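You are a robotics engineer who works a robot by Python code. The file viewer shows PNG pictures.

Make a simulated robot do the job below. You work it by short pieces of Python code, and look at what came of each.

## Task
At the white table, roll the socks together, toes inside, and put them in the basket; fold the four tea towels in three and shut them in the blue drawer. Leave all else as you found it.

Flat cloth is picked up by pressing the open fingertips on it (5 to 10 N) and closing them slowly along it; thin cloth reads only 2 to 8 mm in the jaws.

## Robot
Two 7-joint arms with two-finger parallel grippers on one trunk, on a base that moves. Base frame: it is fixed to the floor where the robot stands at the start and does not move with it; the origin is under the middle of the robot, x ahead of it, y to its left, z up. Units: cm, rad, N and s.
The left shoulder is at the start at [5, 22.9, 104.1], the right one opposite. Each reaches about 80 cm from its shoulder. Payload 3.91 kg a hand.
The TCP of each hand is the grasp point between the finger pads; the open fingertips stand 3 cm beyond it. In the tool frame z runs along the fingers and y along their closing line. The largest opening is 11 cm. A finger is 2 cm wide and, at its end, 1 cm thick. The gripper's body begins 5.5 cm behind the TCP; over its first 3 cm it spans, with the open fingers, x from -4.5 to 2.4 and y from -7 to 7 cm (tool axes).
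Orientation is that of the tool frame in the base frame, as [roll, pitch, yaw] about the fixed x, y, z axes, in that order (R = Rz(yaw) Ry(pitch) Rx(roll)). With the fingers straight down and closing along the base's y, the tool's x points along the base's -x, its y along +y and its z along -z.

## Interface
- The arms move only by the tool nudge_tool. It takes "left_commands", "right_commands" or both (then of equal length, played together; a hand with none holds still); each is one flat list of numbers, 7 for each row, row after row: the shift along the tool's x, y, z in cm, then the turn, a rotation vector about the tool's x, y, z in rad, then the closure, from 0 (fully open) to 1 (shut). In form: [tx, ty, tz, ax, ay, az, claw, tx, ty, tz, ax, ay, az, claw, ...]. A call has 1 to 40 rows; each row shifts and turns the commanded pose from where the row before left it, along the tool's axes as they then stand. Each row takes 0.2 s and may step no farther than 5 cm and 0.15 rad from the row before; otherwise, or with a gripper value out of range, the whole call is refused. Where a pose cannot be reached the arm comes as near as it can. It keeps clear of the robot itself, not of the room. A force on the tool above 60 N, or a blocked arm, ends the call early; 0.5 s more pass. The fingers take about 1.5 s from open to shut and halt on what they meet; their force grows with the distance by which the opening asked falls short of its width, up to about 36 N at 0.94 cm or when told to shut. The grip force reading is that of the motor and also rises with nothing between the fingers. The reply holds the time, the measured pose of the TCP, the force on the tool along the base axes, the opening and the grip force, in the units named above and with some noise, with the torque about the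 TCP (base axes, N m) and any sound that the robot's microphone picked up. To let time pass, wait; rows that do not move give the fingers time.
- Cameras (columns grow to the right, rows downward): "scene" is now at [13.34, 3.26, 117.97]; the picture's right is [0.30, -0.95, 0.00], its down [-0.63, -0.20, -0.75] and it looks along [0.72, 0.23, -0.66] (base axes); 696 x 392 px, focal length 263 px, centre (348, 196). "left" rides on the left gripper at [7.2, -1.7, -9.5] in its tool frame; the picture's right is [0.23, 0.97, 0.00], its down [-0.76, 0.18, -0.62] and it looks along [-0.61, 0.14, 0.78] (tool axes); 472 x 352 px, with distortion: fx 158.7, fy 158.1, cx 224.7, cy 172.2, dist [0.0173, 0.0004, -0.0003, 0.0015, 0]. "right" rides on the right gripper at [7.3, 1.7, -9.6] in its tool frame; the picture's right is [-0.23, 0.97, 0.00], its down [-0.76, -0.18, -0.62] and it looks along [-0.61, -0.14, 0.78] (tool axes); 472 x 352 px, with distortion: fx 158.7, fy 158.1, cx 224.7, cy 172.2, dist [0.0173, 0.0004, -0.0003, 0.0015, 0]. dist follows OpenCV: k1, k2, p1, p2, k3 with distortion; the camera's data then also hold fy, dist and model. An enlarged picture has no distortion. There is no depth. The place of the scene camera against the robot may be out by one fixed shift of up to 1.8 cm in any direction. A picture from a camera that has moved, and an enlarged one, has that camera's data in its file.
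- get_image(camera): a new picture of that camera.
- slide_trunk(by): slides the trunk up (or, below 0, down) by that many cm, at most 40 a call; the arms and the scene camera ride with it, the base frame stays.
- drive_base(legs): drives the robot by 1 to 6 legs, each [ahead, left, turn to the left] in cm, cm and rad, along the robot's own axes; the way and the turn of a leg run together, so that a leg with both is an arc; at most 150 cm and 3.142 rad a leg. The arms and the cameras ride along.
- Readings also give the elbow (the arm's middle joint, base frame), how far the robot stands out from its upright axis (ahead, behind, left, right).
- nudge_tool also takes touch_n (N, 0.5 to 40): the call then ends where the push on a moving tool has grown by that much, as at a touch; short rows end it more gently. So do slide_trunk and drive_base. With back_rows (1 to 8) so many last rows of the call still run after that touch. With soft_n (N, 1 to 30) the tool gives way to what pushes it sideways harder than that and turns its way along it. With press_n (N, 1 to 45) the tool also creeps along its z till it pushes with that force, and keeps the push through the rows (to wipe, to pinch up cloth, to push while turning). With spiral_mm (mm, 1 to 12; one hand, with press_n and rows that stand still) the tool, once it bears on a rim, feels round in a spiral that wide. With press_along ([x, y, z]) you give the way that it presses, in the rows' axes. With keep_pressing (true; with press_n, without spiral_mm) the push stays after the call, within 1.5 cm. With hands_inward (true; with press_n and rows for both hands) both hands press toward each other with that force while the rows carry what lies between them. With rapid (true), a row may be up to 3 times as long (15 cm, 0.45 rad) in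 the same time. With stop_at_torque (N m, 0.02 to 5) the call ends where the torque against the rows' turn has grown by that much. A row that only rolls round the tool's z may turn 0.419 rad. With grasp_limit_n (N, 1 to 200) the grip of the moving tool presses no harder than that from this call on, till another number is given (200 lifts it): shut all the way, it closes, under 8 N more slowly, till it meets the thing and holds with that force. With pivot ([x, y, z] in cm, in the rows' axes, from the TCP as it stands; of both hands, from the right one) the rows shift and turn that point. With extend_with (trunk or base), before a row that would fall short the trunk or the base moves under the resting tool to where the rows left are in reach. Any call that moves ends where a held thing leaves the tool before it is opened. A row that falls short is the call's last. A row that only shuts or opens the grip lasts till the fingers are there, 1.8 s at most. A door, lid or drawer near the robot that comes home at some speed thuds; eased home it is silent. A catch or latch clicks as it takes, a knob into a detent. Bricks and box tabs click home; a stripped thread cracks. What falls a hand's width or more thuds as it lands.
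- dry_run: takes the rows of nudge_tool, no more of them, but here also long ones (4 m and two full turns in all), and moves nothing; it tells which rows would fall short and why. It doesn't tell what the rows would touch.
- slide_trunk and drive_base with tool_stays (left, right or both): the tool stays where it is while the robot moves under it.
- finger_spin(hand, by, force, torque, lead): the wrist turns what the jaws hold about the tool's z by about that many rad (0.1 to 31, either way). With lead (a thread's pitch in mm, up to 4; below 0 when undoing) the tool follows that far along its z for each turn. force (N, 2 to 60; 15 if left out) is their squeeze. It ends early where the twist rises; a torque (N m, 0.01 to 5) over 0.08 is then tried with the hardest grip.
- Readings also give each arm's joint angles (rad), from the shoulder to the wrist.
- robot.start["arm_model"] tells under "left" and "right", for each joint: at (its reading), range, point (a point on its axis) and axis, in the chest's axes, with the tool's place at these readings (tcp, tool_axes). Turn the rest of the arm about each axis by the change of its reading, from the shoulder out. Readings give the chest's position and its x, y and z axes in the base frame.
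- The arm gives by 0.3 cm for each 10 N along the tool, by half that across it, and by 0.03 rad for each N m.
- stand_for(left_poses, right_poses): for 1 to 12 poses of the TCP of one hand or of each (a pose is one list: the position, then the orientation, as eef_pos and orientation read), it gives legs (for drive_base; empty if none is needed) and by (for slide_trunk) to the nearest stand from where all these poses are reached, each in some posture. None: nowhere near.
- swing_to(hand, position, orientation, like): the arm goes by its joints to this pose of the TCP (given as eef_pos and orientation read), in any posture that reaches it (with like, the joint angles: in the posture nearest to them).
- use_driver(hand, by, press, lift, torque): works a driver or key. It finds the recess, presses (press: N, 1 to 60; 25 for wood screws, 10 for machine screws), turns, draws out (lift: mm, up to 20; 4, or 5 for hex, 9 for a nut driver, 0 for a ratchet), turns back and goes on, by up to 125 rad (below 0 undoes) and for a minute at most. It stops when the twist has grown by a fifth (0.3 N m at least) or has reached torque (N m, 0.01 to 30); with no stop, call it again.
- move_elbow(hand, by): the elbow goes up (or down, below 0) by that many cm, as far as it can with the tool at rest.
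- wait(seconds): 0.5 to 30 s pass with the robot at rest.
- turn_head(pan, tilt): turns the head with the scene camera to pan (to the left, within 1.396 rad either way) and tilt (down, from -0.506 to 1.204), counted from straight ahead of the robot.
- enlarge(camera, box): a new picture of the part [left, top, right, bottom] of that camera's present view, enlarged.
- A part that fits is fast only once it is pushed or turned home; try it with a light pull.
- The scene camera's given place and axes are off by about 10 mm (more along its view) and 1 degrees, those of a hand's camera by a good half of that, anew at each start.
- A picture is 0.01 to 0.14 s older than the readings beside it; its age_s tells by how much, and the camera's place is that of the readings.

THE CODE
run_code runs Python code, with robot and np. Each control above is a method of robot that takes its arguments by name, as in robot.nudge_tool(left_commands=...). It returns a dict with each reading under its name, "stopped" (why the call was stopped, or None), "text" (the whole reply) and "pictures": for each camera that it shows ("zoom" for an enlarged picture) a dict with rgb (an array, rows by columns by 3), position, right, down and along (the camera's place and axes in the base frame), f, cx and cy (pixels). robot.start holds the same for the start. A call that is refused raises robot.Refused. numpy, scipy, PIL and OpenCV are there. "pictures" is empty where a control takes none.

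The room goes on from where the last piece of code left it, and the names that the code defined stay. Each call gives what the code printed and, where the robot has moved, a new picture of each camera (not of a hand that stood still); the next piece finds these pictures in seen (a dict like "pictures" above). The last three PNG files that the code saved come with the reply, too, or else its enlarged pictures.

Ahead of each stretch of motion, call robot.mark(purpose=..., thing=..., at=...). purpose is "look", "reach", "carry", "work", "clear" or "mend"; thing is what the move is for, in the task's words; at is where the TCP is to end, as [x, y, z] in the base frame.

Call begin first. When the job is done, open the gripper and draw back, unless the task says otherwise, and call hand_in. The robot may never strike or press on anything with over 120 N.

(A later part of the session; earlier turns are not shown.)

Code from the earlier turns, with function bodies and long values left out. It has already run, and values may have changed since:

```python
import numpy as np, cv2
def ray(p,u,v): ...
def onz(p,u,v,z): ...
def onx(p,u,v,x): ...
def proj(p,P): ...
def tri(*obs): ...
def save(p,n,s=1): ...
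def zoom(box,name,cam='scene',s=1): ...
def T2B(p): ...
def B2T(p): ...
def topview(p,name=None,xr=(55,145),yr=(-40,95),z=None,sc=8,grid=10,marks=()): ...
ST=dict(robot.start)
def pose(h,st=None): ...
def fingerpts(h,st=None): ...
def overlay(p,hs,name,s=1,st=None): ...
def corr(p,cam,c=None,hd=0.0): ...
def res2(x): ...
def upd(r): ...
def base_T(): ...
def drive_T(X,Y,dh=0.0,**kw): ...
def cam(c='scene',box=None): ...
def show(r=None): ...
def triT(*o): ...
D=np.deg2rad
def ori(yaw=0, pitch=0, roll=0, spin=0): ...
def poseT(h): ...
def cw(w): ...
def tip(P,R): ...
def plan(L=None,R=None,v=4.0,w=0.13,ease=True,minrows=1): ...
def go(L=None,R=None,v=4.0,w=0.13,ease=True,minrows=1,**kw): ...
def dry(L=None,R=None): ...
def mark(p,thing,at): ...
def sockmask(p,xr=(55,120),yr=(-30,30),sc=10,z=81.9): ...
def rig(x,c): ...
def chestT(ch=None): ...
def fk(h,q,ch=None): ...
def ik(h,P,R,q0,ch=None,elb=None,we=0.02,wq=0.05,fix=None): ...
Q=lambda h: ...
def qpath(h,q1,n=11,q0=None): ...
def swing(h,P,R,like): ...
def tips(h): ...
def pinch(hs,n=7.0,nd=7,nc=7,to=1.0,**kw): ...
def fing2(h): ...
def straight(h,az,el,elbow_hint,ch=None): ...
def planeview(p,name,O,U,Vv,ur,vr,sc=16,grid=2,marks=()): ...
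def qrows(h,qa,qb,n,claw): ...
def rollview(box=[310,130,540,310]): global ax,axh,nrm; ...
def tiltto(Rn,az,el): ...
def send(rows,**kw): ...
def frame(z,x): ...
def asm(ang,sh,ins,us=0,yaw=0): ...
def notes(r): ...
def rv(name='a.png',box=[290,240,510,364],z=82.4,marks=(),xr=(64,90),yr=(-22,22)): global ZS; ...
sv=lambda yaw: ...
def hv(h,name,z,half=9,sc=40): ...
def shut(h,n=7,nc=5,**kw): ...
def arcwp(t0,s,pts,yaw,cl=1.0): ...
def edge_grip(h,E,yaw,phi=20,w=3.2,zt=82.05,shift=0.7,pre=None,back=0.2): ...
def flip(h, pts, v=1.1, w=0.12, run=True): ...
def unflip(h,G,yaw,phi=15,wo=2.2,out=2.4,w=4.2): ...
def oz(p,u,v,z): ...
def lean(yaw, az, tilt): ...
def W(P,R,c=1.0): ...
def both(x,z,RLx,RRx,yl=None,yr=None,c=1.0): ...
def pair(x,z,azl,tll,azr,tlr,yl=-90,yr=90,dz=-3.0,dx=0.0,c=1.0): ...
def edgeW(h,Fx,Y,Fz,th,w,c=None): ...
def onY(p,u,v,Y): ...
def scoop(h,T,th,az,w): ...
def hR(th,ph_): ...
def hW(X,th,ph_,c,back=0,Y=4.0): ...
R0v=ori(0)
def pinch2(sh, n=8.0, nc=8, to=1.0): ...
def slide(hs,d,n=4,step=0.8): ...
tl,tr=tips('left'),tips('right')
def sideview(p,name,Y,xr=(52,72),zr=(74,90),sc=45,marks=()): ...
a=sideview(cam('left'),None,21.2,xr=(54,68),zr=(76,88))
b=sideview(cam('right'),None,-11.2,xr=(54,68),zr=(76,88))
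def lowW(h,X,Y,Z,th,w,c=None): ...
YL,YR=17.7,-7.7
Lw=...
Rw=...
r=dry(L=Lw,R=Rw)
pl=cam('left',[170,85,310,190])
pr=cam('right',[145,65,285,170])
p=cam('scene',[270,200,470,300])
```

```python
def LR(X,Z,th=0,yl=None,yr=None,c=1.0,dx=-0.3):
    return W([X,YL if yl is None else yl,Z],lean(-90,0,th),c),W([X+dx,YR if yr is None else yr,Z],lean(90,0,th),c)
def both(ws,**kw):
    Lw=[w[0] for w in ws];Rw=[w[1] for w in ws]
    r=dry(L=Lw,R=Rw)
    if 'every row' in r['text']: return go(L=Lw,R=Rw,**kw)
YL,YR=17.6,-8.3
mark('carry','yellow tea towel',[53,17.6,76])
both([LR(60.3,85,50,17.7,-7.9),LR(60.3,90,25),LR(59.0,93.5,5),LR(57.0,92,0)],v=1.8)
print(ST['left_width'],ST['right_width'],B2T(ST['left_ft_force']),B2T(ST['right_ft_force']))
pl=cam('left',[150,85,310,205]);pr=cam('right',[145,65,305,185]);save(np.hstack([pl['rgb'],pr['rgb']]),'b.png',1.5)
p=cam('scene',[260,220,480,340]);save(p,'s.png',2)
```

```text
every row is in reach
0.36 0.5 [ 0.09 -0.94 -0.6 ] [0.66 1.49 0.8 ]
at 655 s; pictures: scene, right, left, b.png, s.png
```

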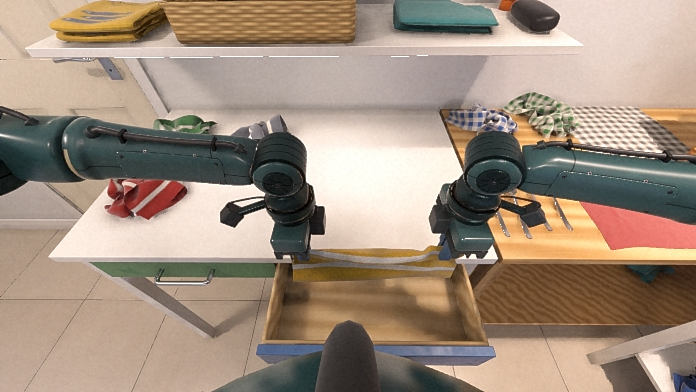

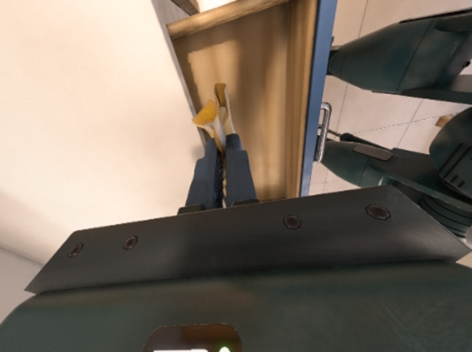

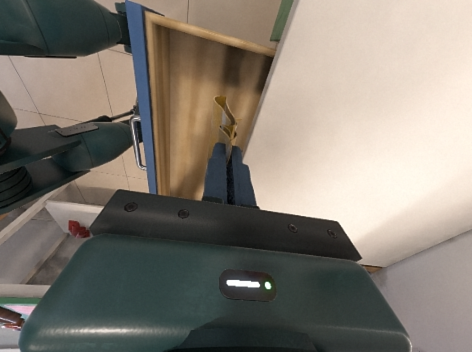

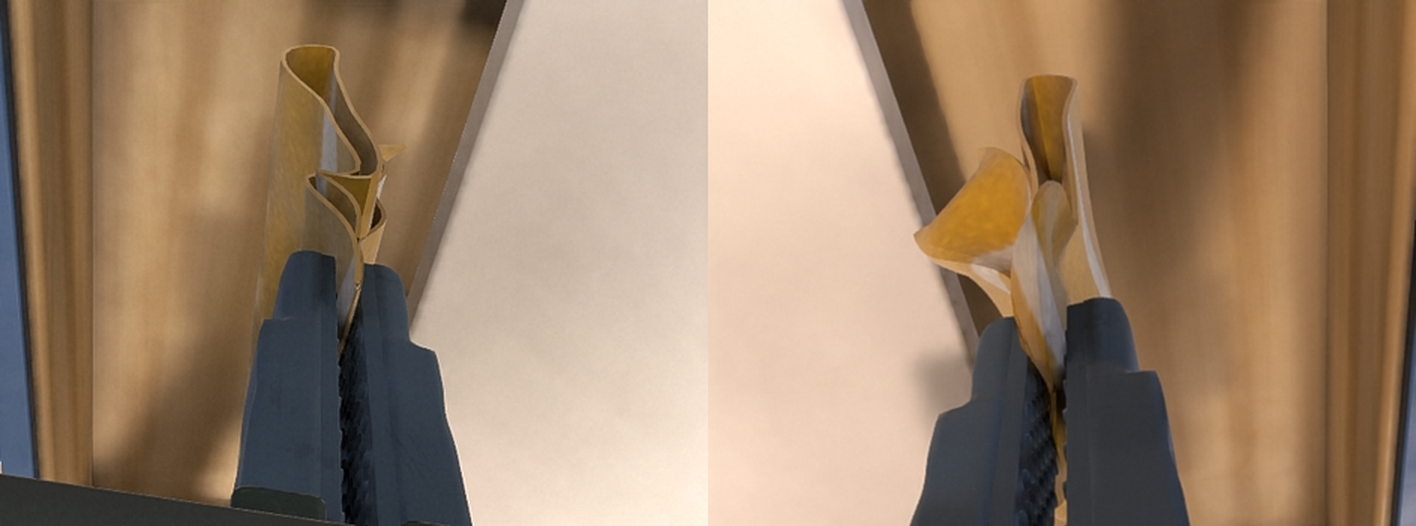

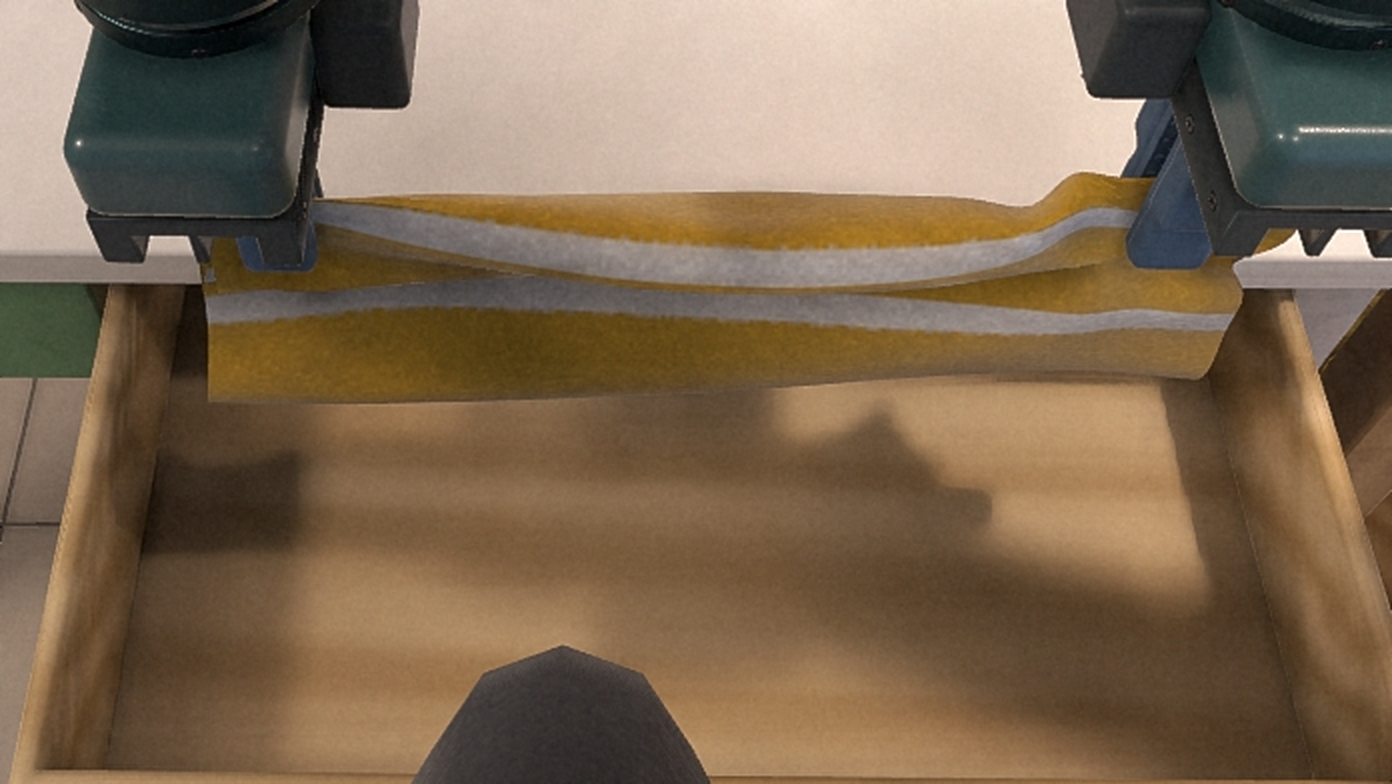

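```python
YL,YR=17.2,-8.6
both([LR(59.0,86.5),LR(59.3,80.9),LR(57.7,78.3),LR(55,75.6),LR(52.6,73.6)],v=1.5)
print(ST['left_width'],ST['right_width'],B2T(ST['left_ft_force']),B2T(ST['right_ft_force']))
pl=cam('left',[130,55,350,220]);pr=cam('right',[105,40,325,205]);save(np.hstack([pl['rgb'],pr['rgb']]),'b.png',1.5)
p=cam('scene',[260,240,480,360]);save(p,'s.png',2)
```

```text
every row is in reach
0.36 0.5 [-0.02 -0.51 -0.3 ] [1.1  0.77 1.1 ]
at 659 s; pictures: scene, right, left, b.png, s.png
```

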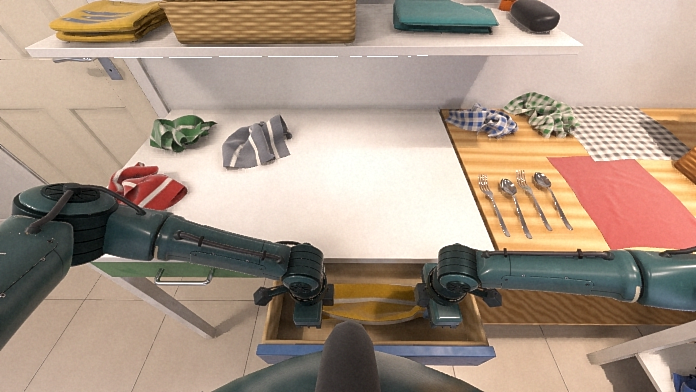

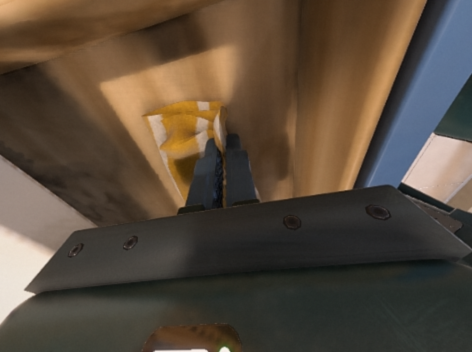

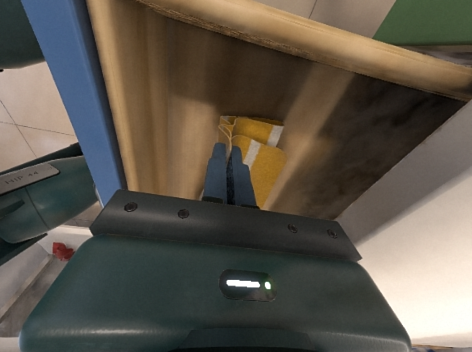

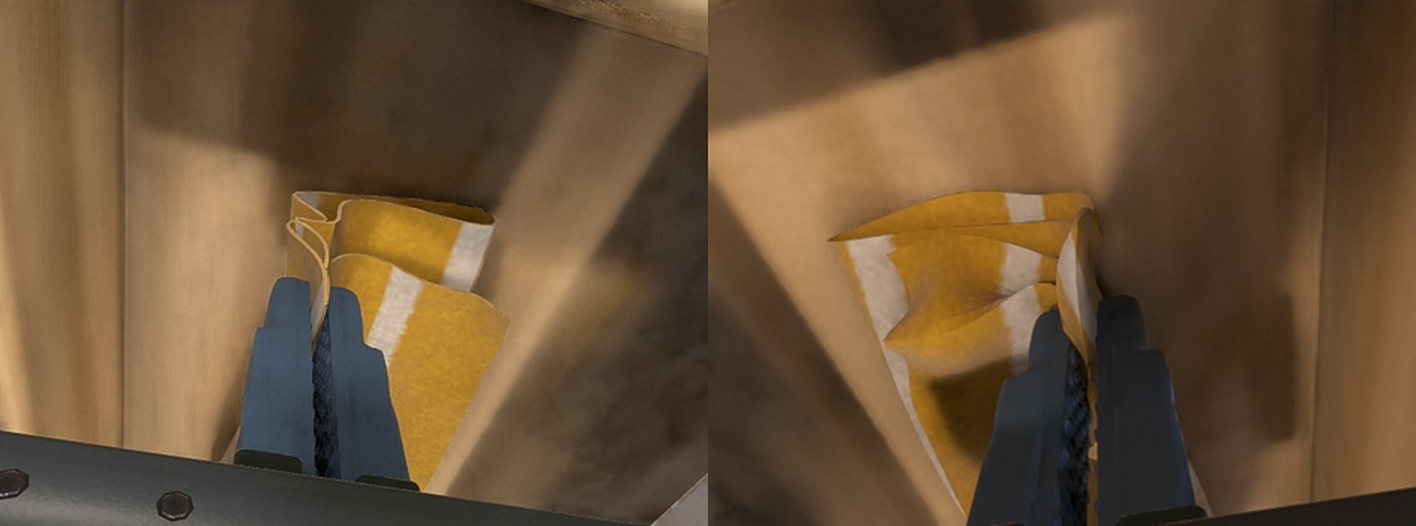

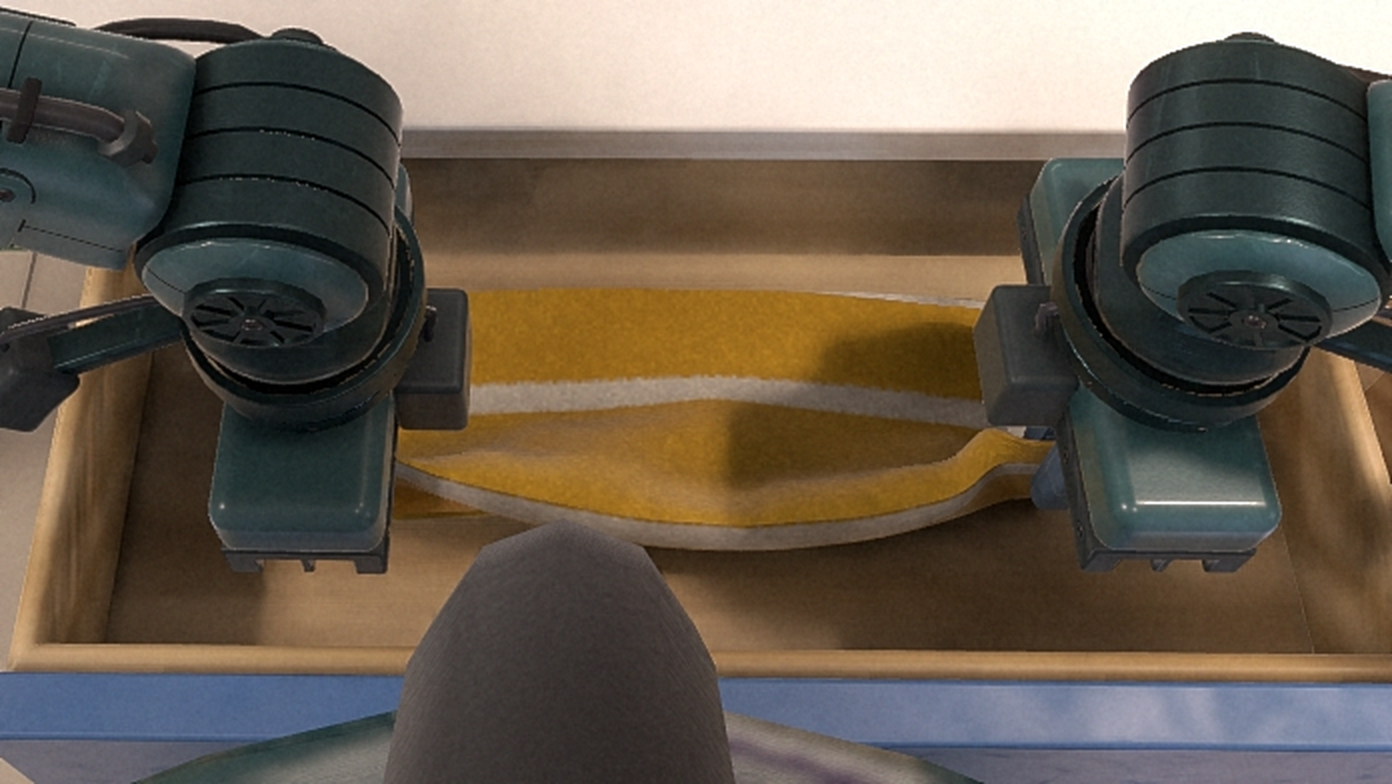

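```python
both([LR(51.0,73.0),LR(49.8,72.5)],v=1.0)
mark('clear','yellow tea towel',[52,17.2,88])
both([LR(50.3,72.6,c=cw(2.8)),LR(50.3,73.0,c=cw(3.0))],minrows=4)
both([LR(50.2,78,c=cw(3.0)),LR(52,86,c=cw(3.0),yl=21,yr=-12)],v=2)
pl=cam('left',[130,55,350,220]);pr=cam('right',[105,40,325,205]);save(np.hstack([pl['rgb'],pr['rgb']]),'b.png',1.5)
p=cam('scene',[260,240,480,360]);save(p,'s.png',2)
```

```text
every row is in reach
every row is in reach
every row is in reach
at 663 s; pictures: scene, right, left, b.png, s.png
```

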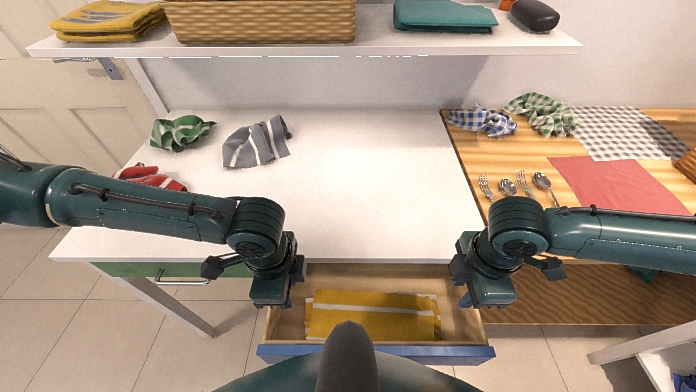

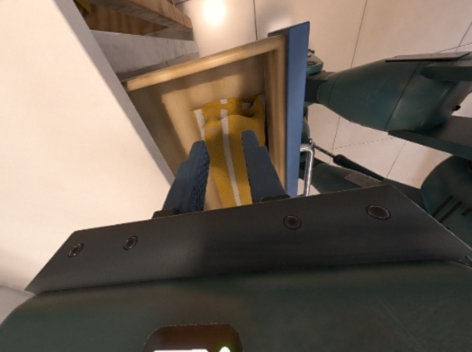

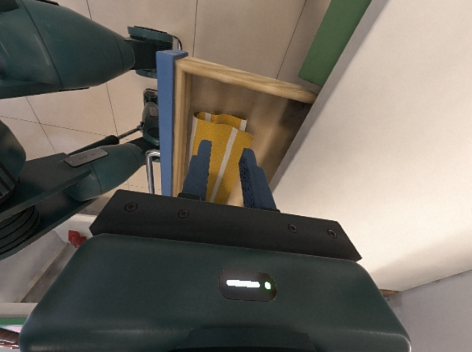

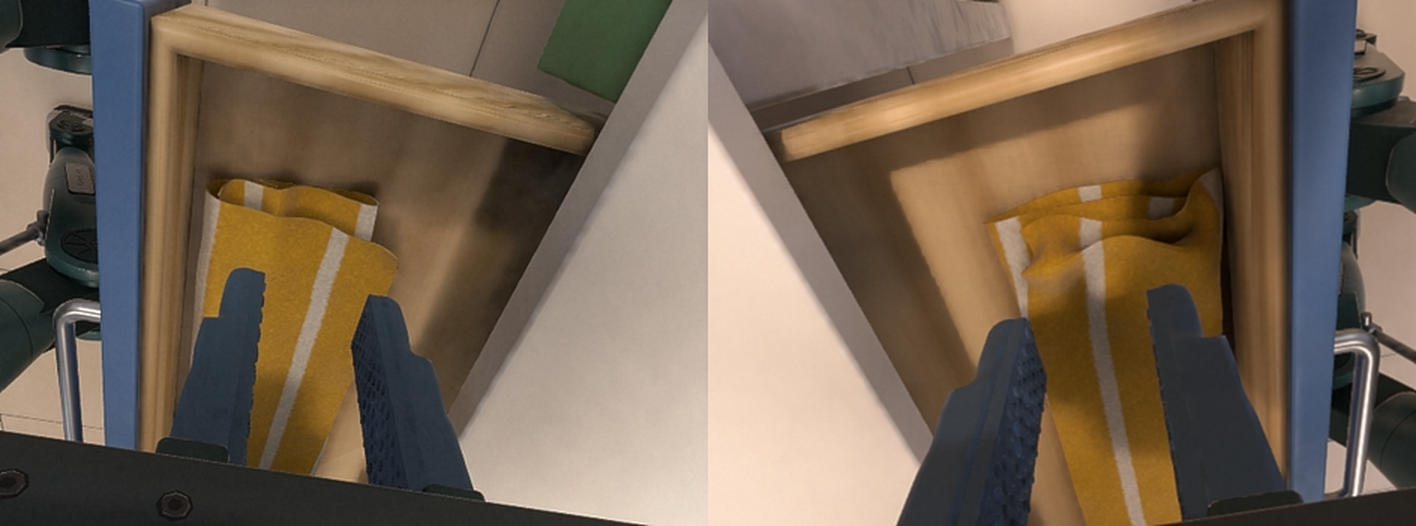

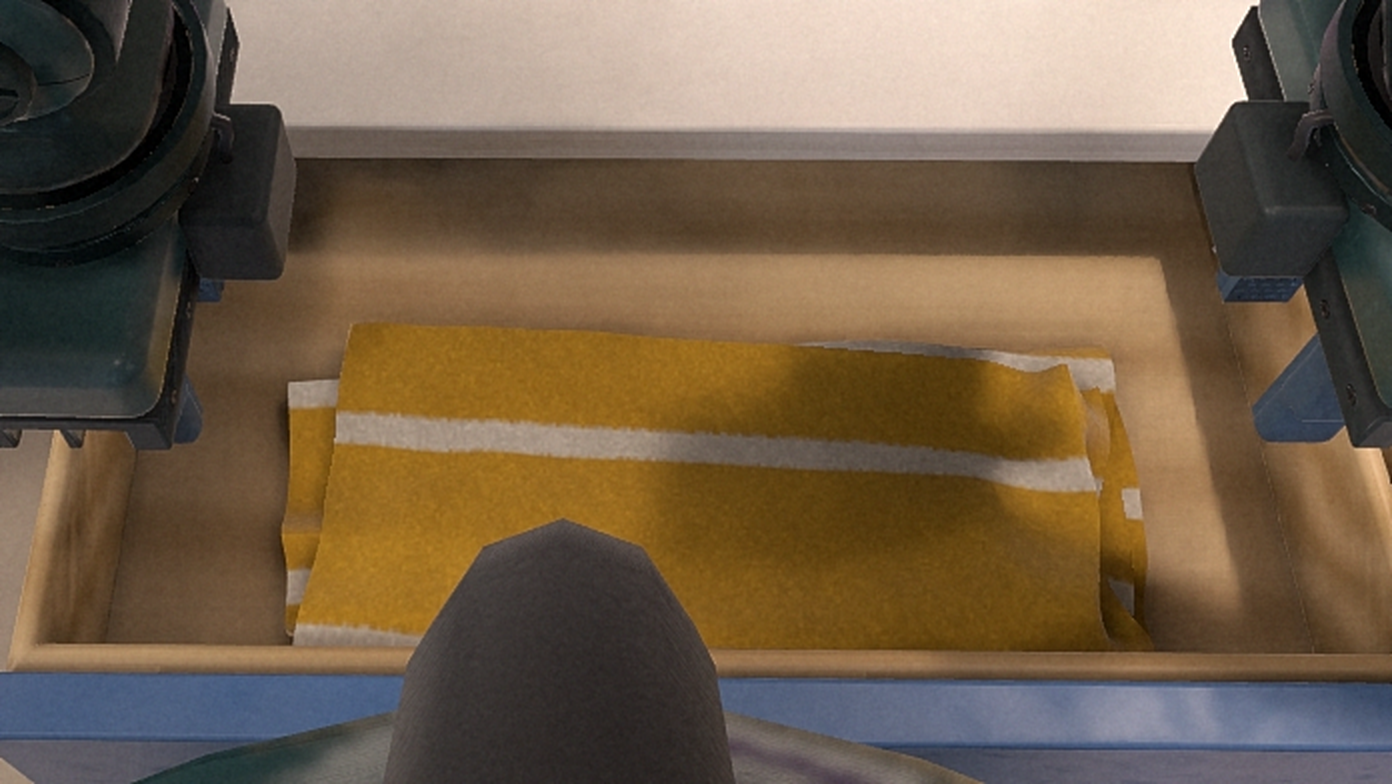

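```python
pg=cam('scene',[205,105,310,175]);save(pg,'g.png',2)
pn=cam('scene',[135,103,230,163]);save(pn,'n.png',2)
show()
```

```text
left T [52.03 21.04 89.03] z [-0.  0. -1.] x [-0.  1.  0.] w 3.02 g 0.0 F [-0.02 -0.1  -0.3 ] 
   q [ 1.42  0.67 -1.91  2.17  1.22 -1.29  0.  ] elb [ 50.12  49.7  116.9 ]
right T [ 51.74 -12.    88.95] z [-0. -0. -1.] x [ 0. -1.  0.] w 3.0 g 0.0 F [0.4  0.83 1.1 ] 
   q [ 1.18  1.03 -1.66  2.25  1.15 -1.38 -0.3 ] elb [ 41.42 -39.36 114.51]
t 663.2 base (array([19.9,  9. ]), 0.00036955123715384786) chest 121.3
at 663 s; pictures: g.png, n.png
```

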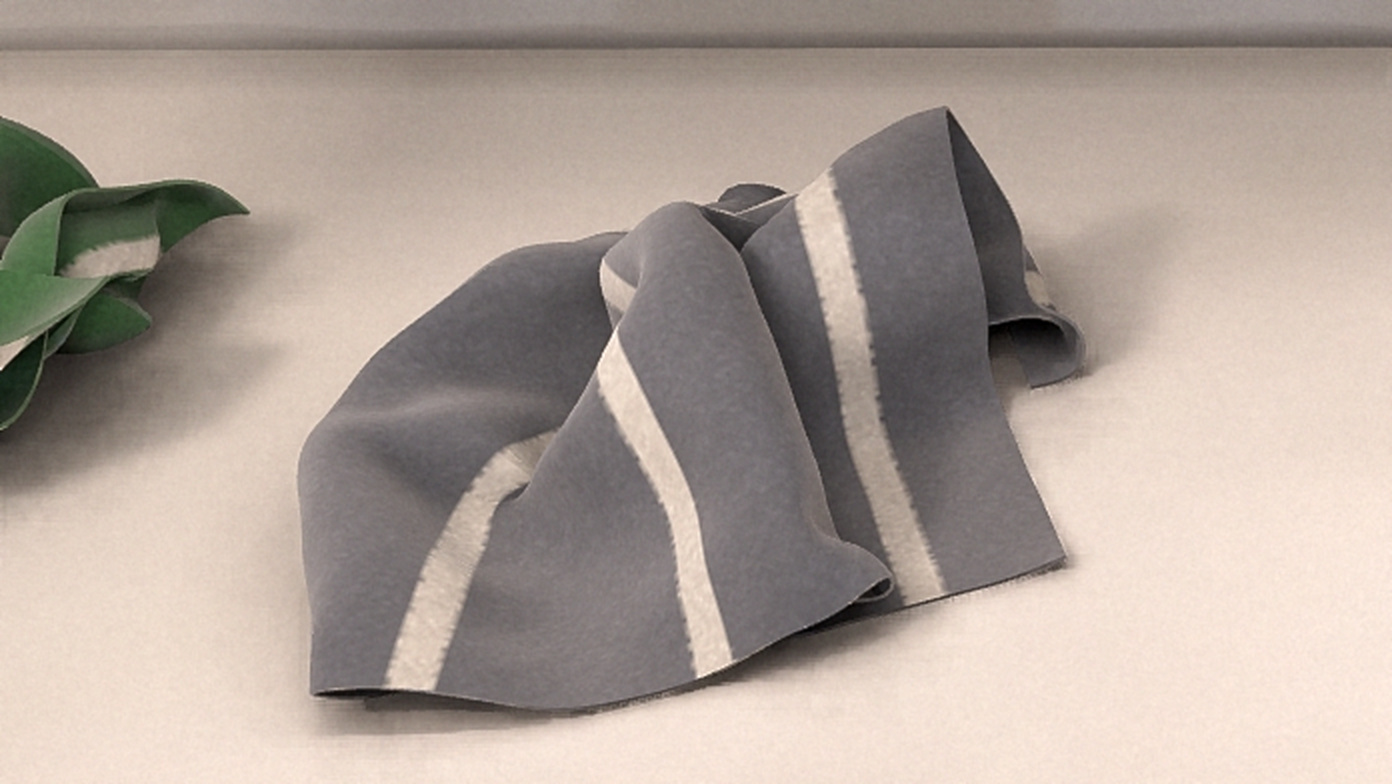

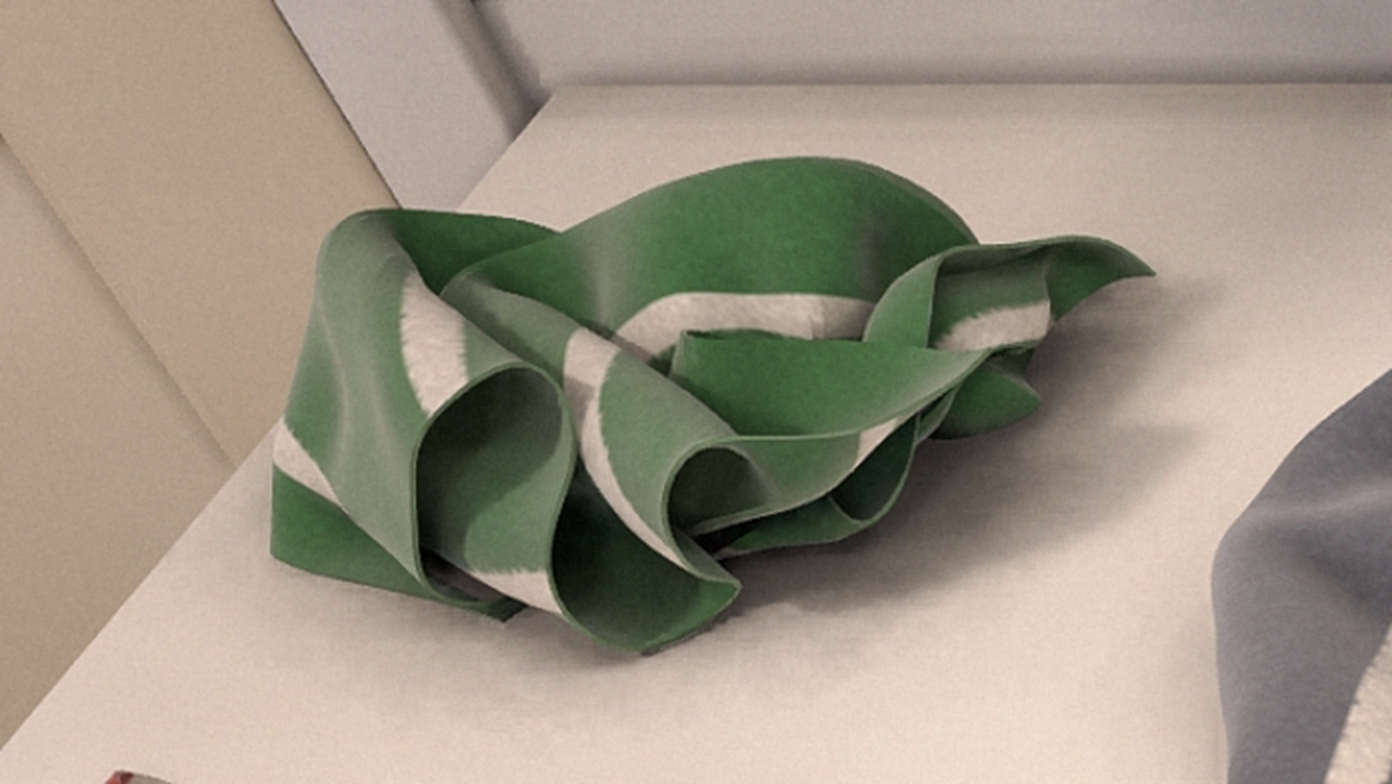

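```python
mark('reach','red tea towel',[62,72,98])
Lw=[W([57,32,96],ori(-70),cw(4.4))];Rw=[W([57,-10,96],ori(70),cw(4.4))]
r=dry(L=Lw,R=Rw)
if 'every row' in r['text']: go(L=Lw,R=Rw,v=4)
r=drive_T(20,56);print(r['stopped'],base_T())
p=cam('scene');save(p,'s.png',2)
pr1=cam('scene',[220,150,370,240]);save(pr1,'z.png',2)
```

```text
every row is in reach
None (array([20.12, 54.47]), -0.001630448762846154)
at 669 s; pictures: scene, right, left, s.png, z.png
```

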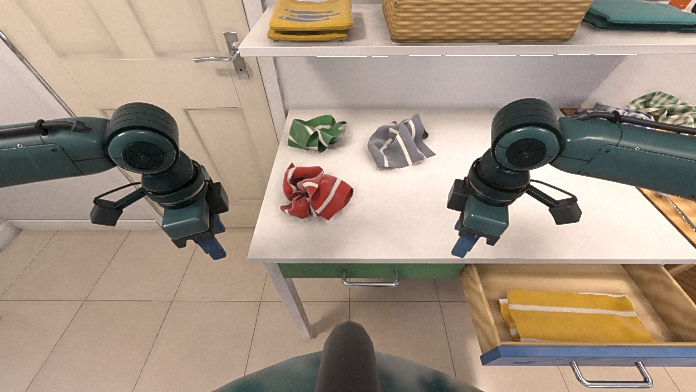

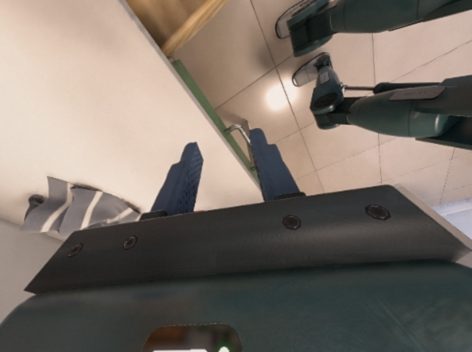

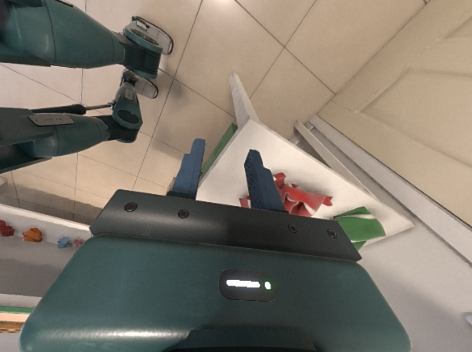

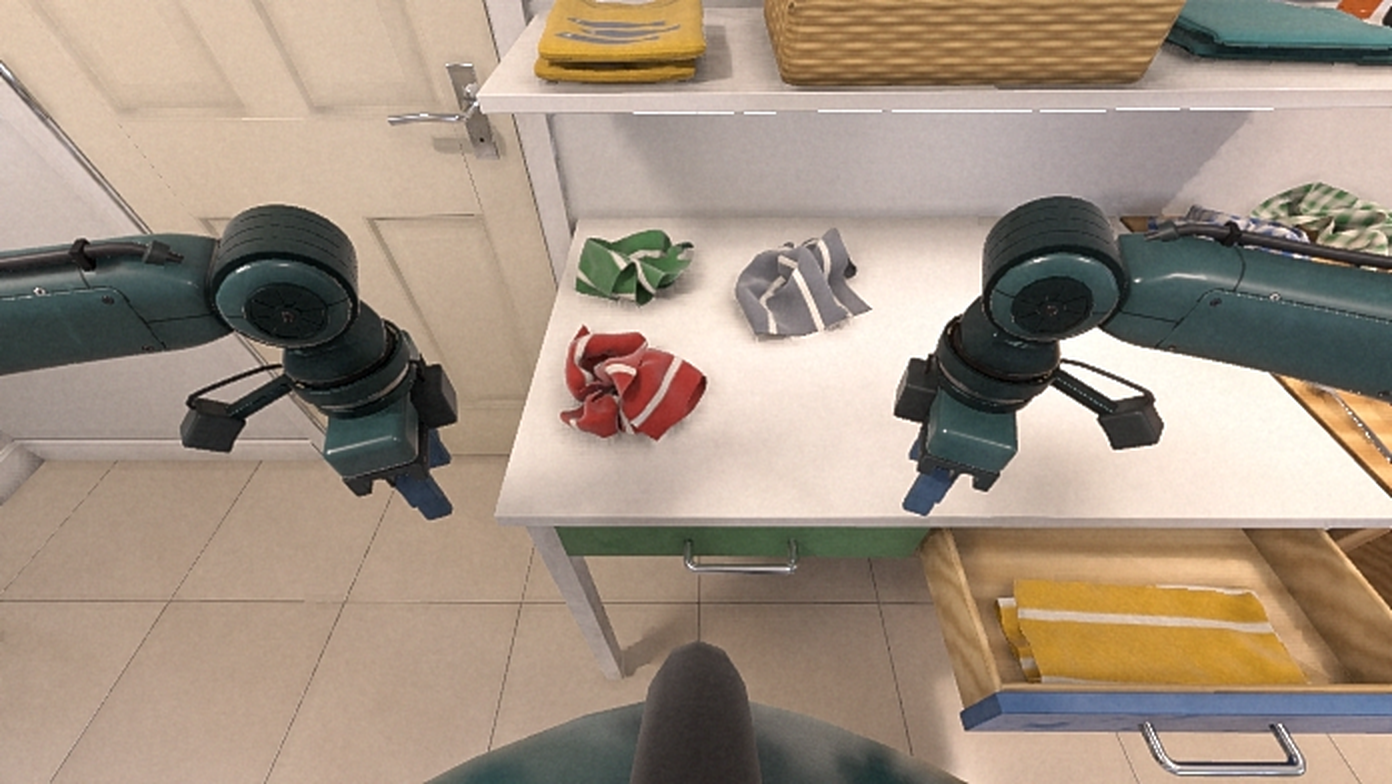

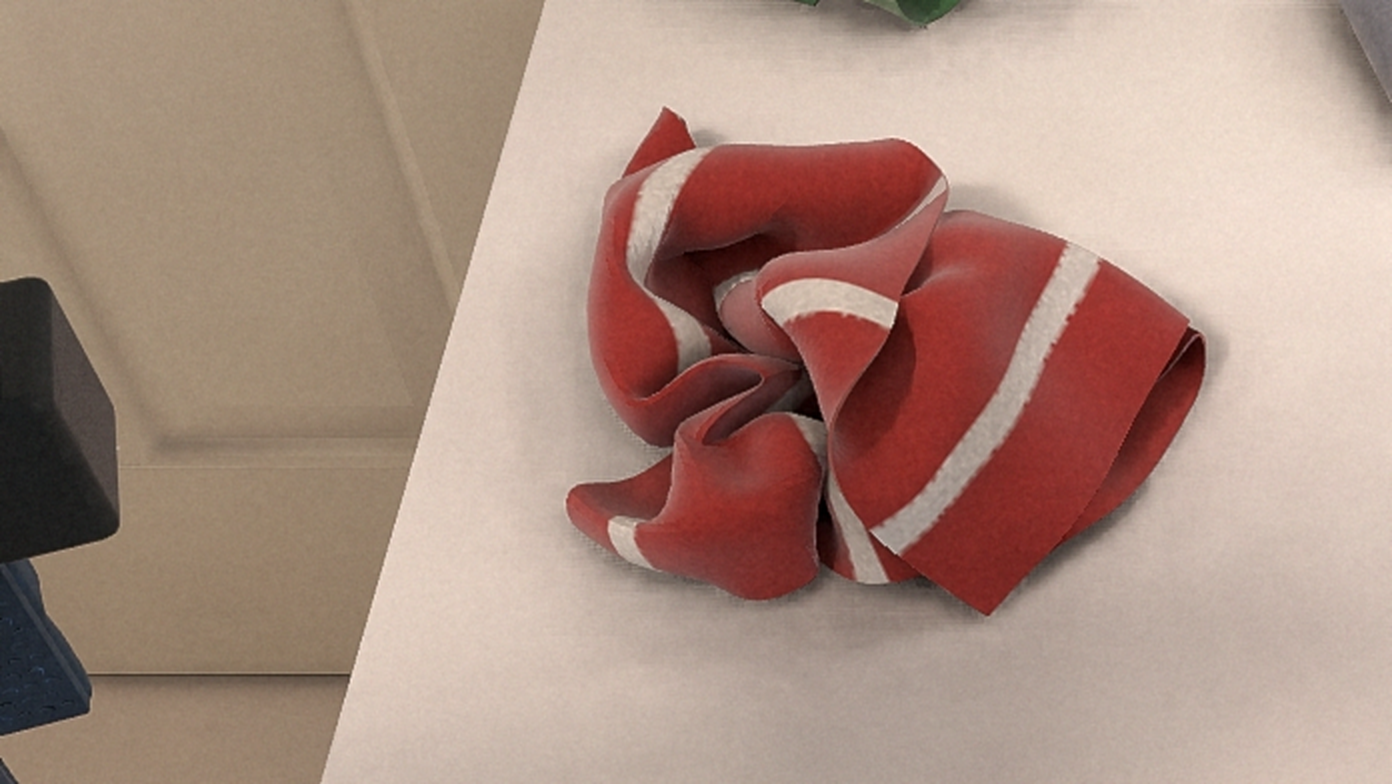

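```python
r=drive_T(31,57);print(r['stopped'],base_T())
pr2=cam('scene',[235,175,385,265]);save(pr2,'z.png',2)
topview(pr2,'t.png',xr=(66,98),yr=(48,84),z=82.3,sc=28,grid=2)
p=cam('scene');topview(p,'t2.png',xr=(55,130),yr=(10,90),z=81.8,sc=10,grid=10)
```

```text
None (array([31.05, 57.44]), 0.0033695512371538505)
at 671 s; pictures: scene, right, left, z.png, t.png, t2.png
```

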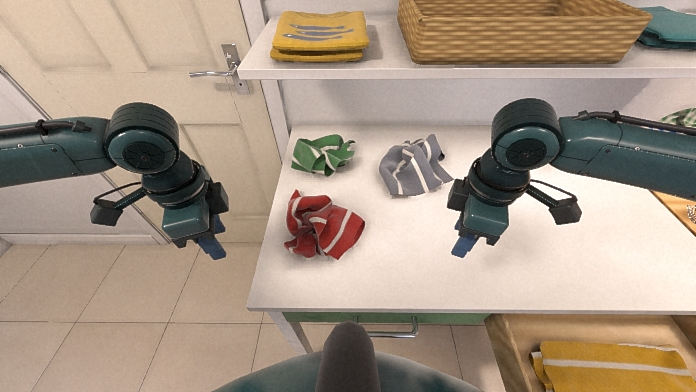

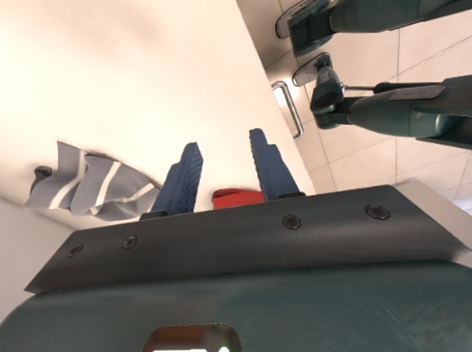

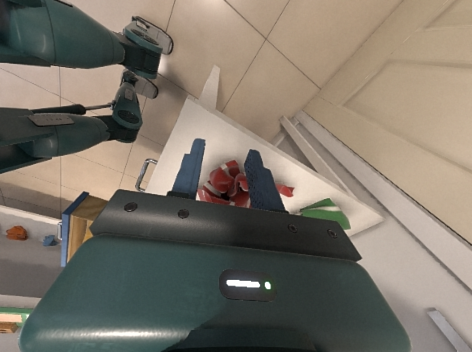

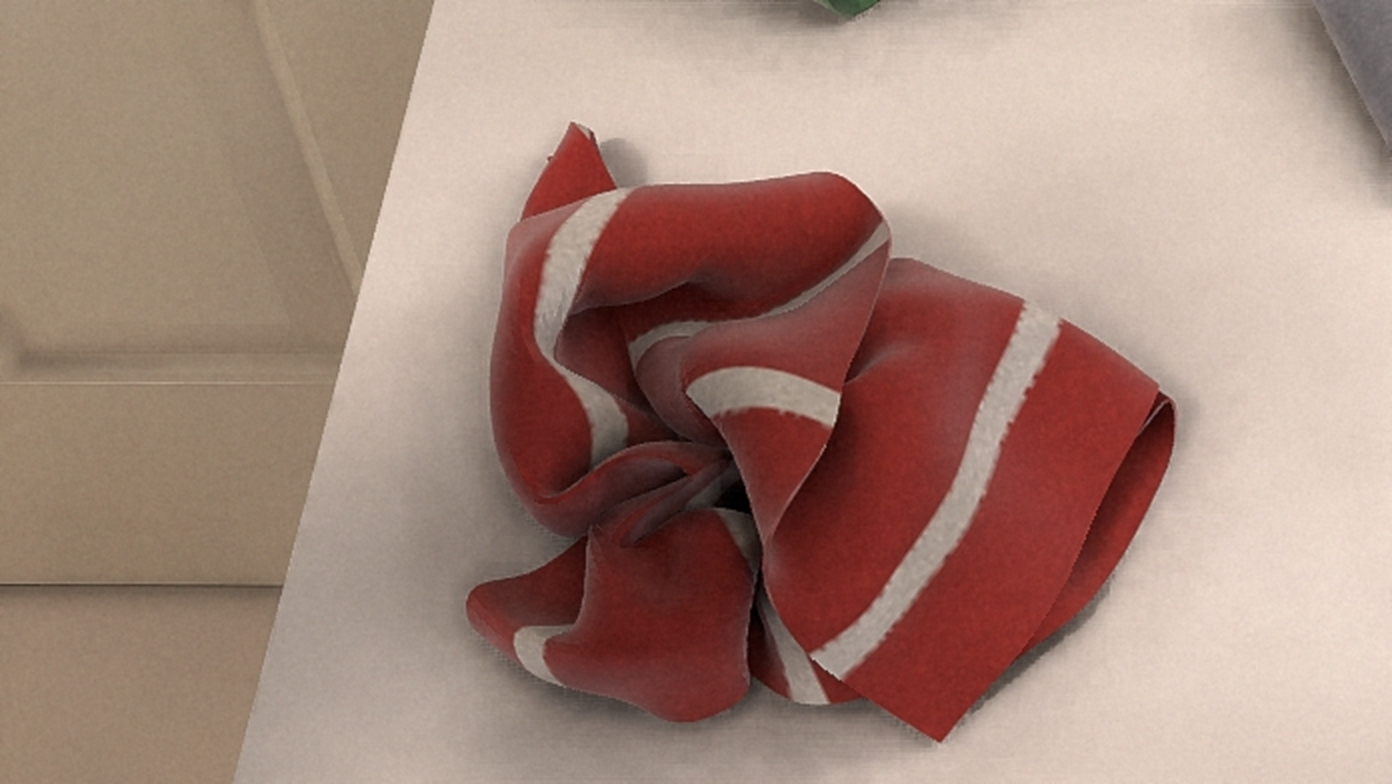

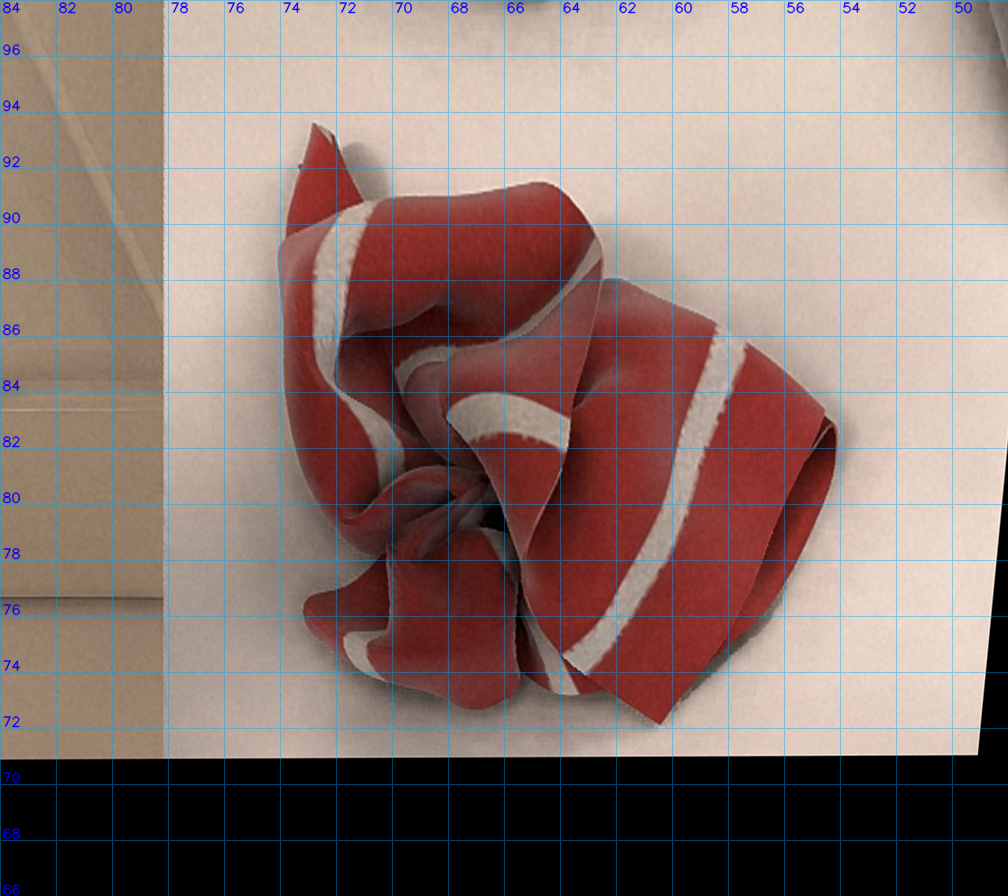

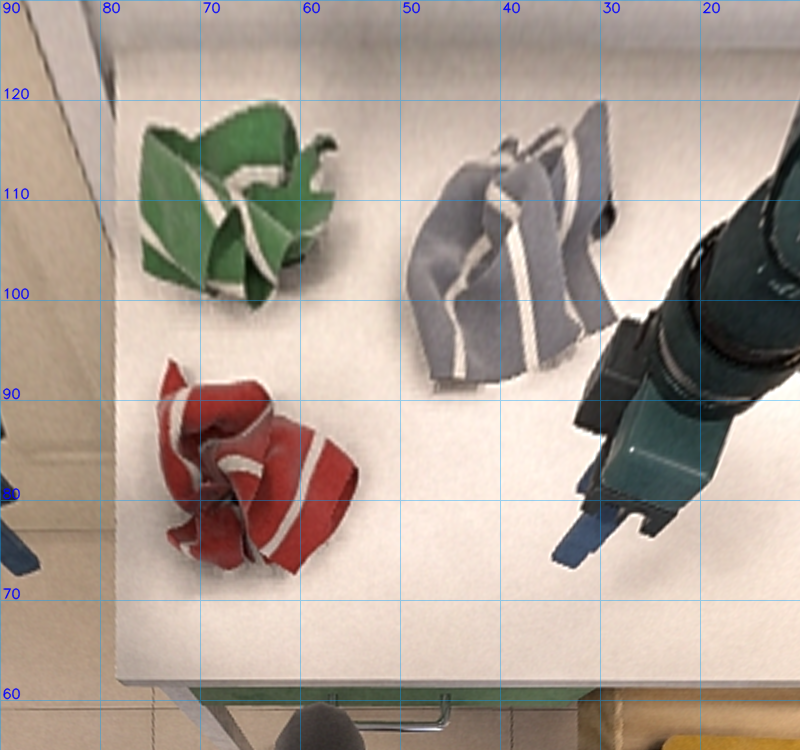

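```python
A=triT((pr1,990/2,615/2),(pr2,940/2,741/2));print(A)
print(triT((pr1,885/2,543/2),(pr2,825/2,667/2)),triT((pr1,1188/2,321/2),(pr2,1158/2,385/2)))
RA=ori(-35)
mark('reach','red tea towel',[74.3,62.4,85.2])
Lw=[W([71,70,94],ori(-50),cw(4.4)),W([74.2,62.5,88],RA,cw(4.4))]
Rw=[W([66,40,97],ori(60),cw(4.4)),W([65,38,97],ori(50),cw(4.4))]
r=dry(L=Lw)
if 'every row' in r['text']: go(L=Lw,v=4)
hv('left','l.png',82.2,half=9,sc=40);save(cam('left'),'l2.png',2)
```

```text
(array([72.4 , 60.41, 81.84]), array([0.04, 0.04]))
(array([73.15, 63.24, 84.25]), array([0.02, 0.02])) (array([82.45, 54.63, 83.5 ]), array([0.01, 0.01]))
every row is in reach
at 673 s; pictures: scene, left, l.png, l2.png
```

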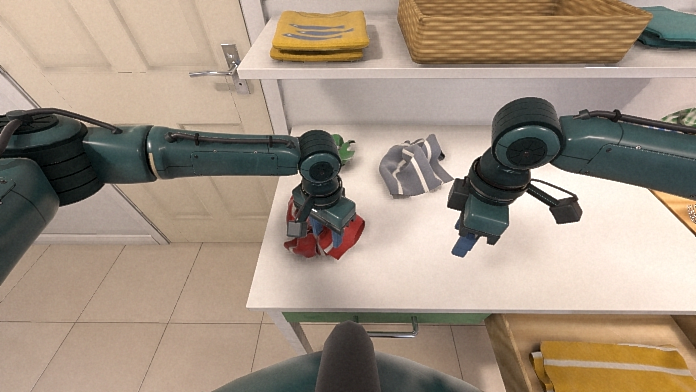

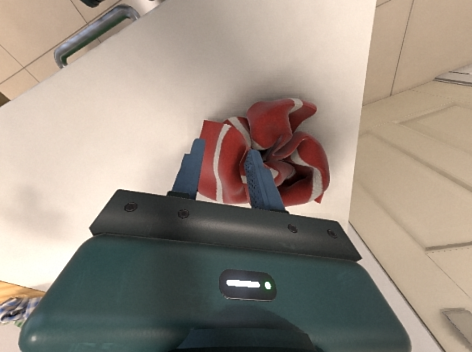

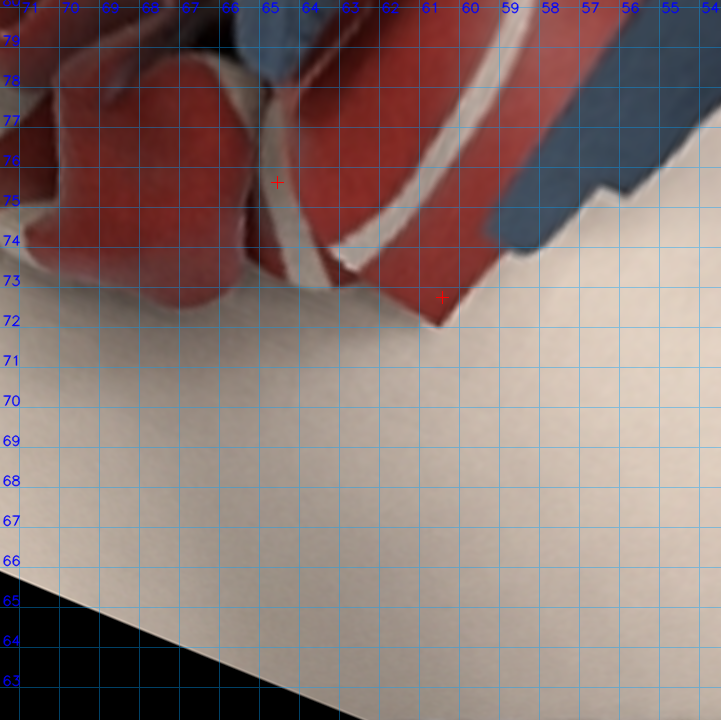

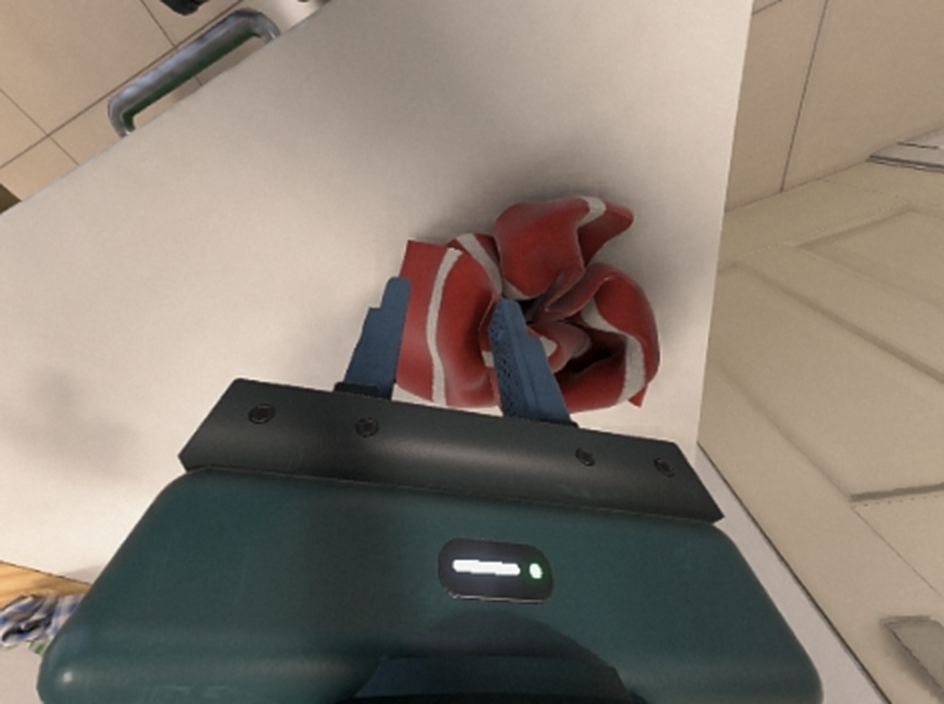

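```python
RA=ori(-28)
go(L=[W([74.0,62.5,85.5],RA,cw(4.4)),W([74.0,62.45,83.0],RA,cw(4.4))],v=1.6)
pinch(['left'],n=8,nd=6,nc=0)
hv('left','l.png',82.1,half=7,sc=45);save(cam('left',[150,70,330,205]),'l2.png',2)
```

```text
down left [74.07 62.5  82.16] [-1.05  0.35  7.1 ]
at 675 s; pictures: scene, left, l.png, l2.png
```

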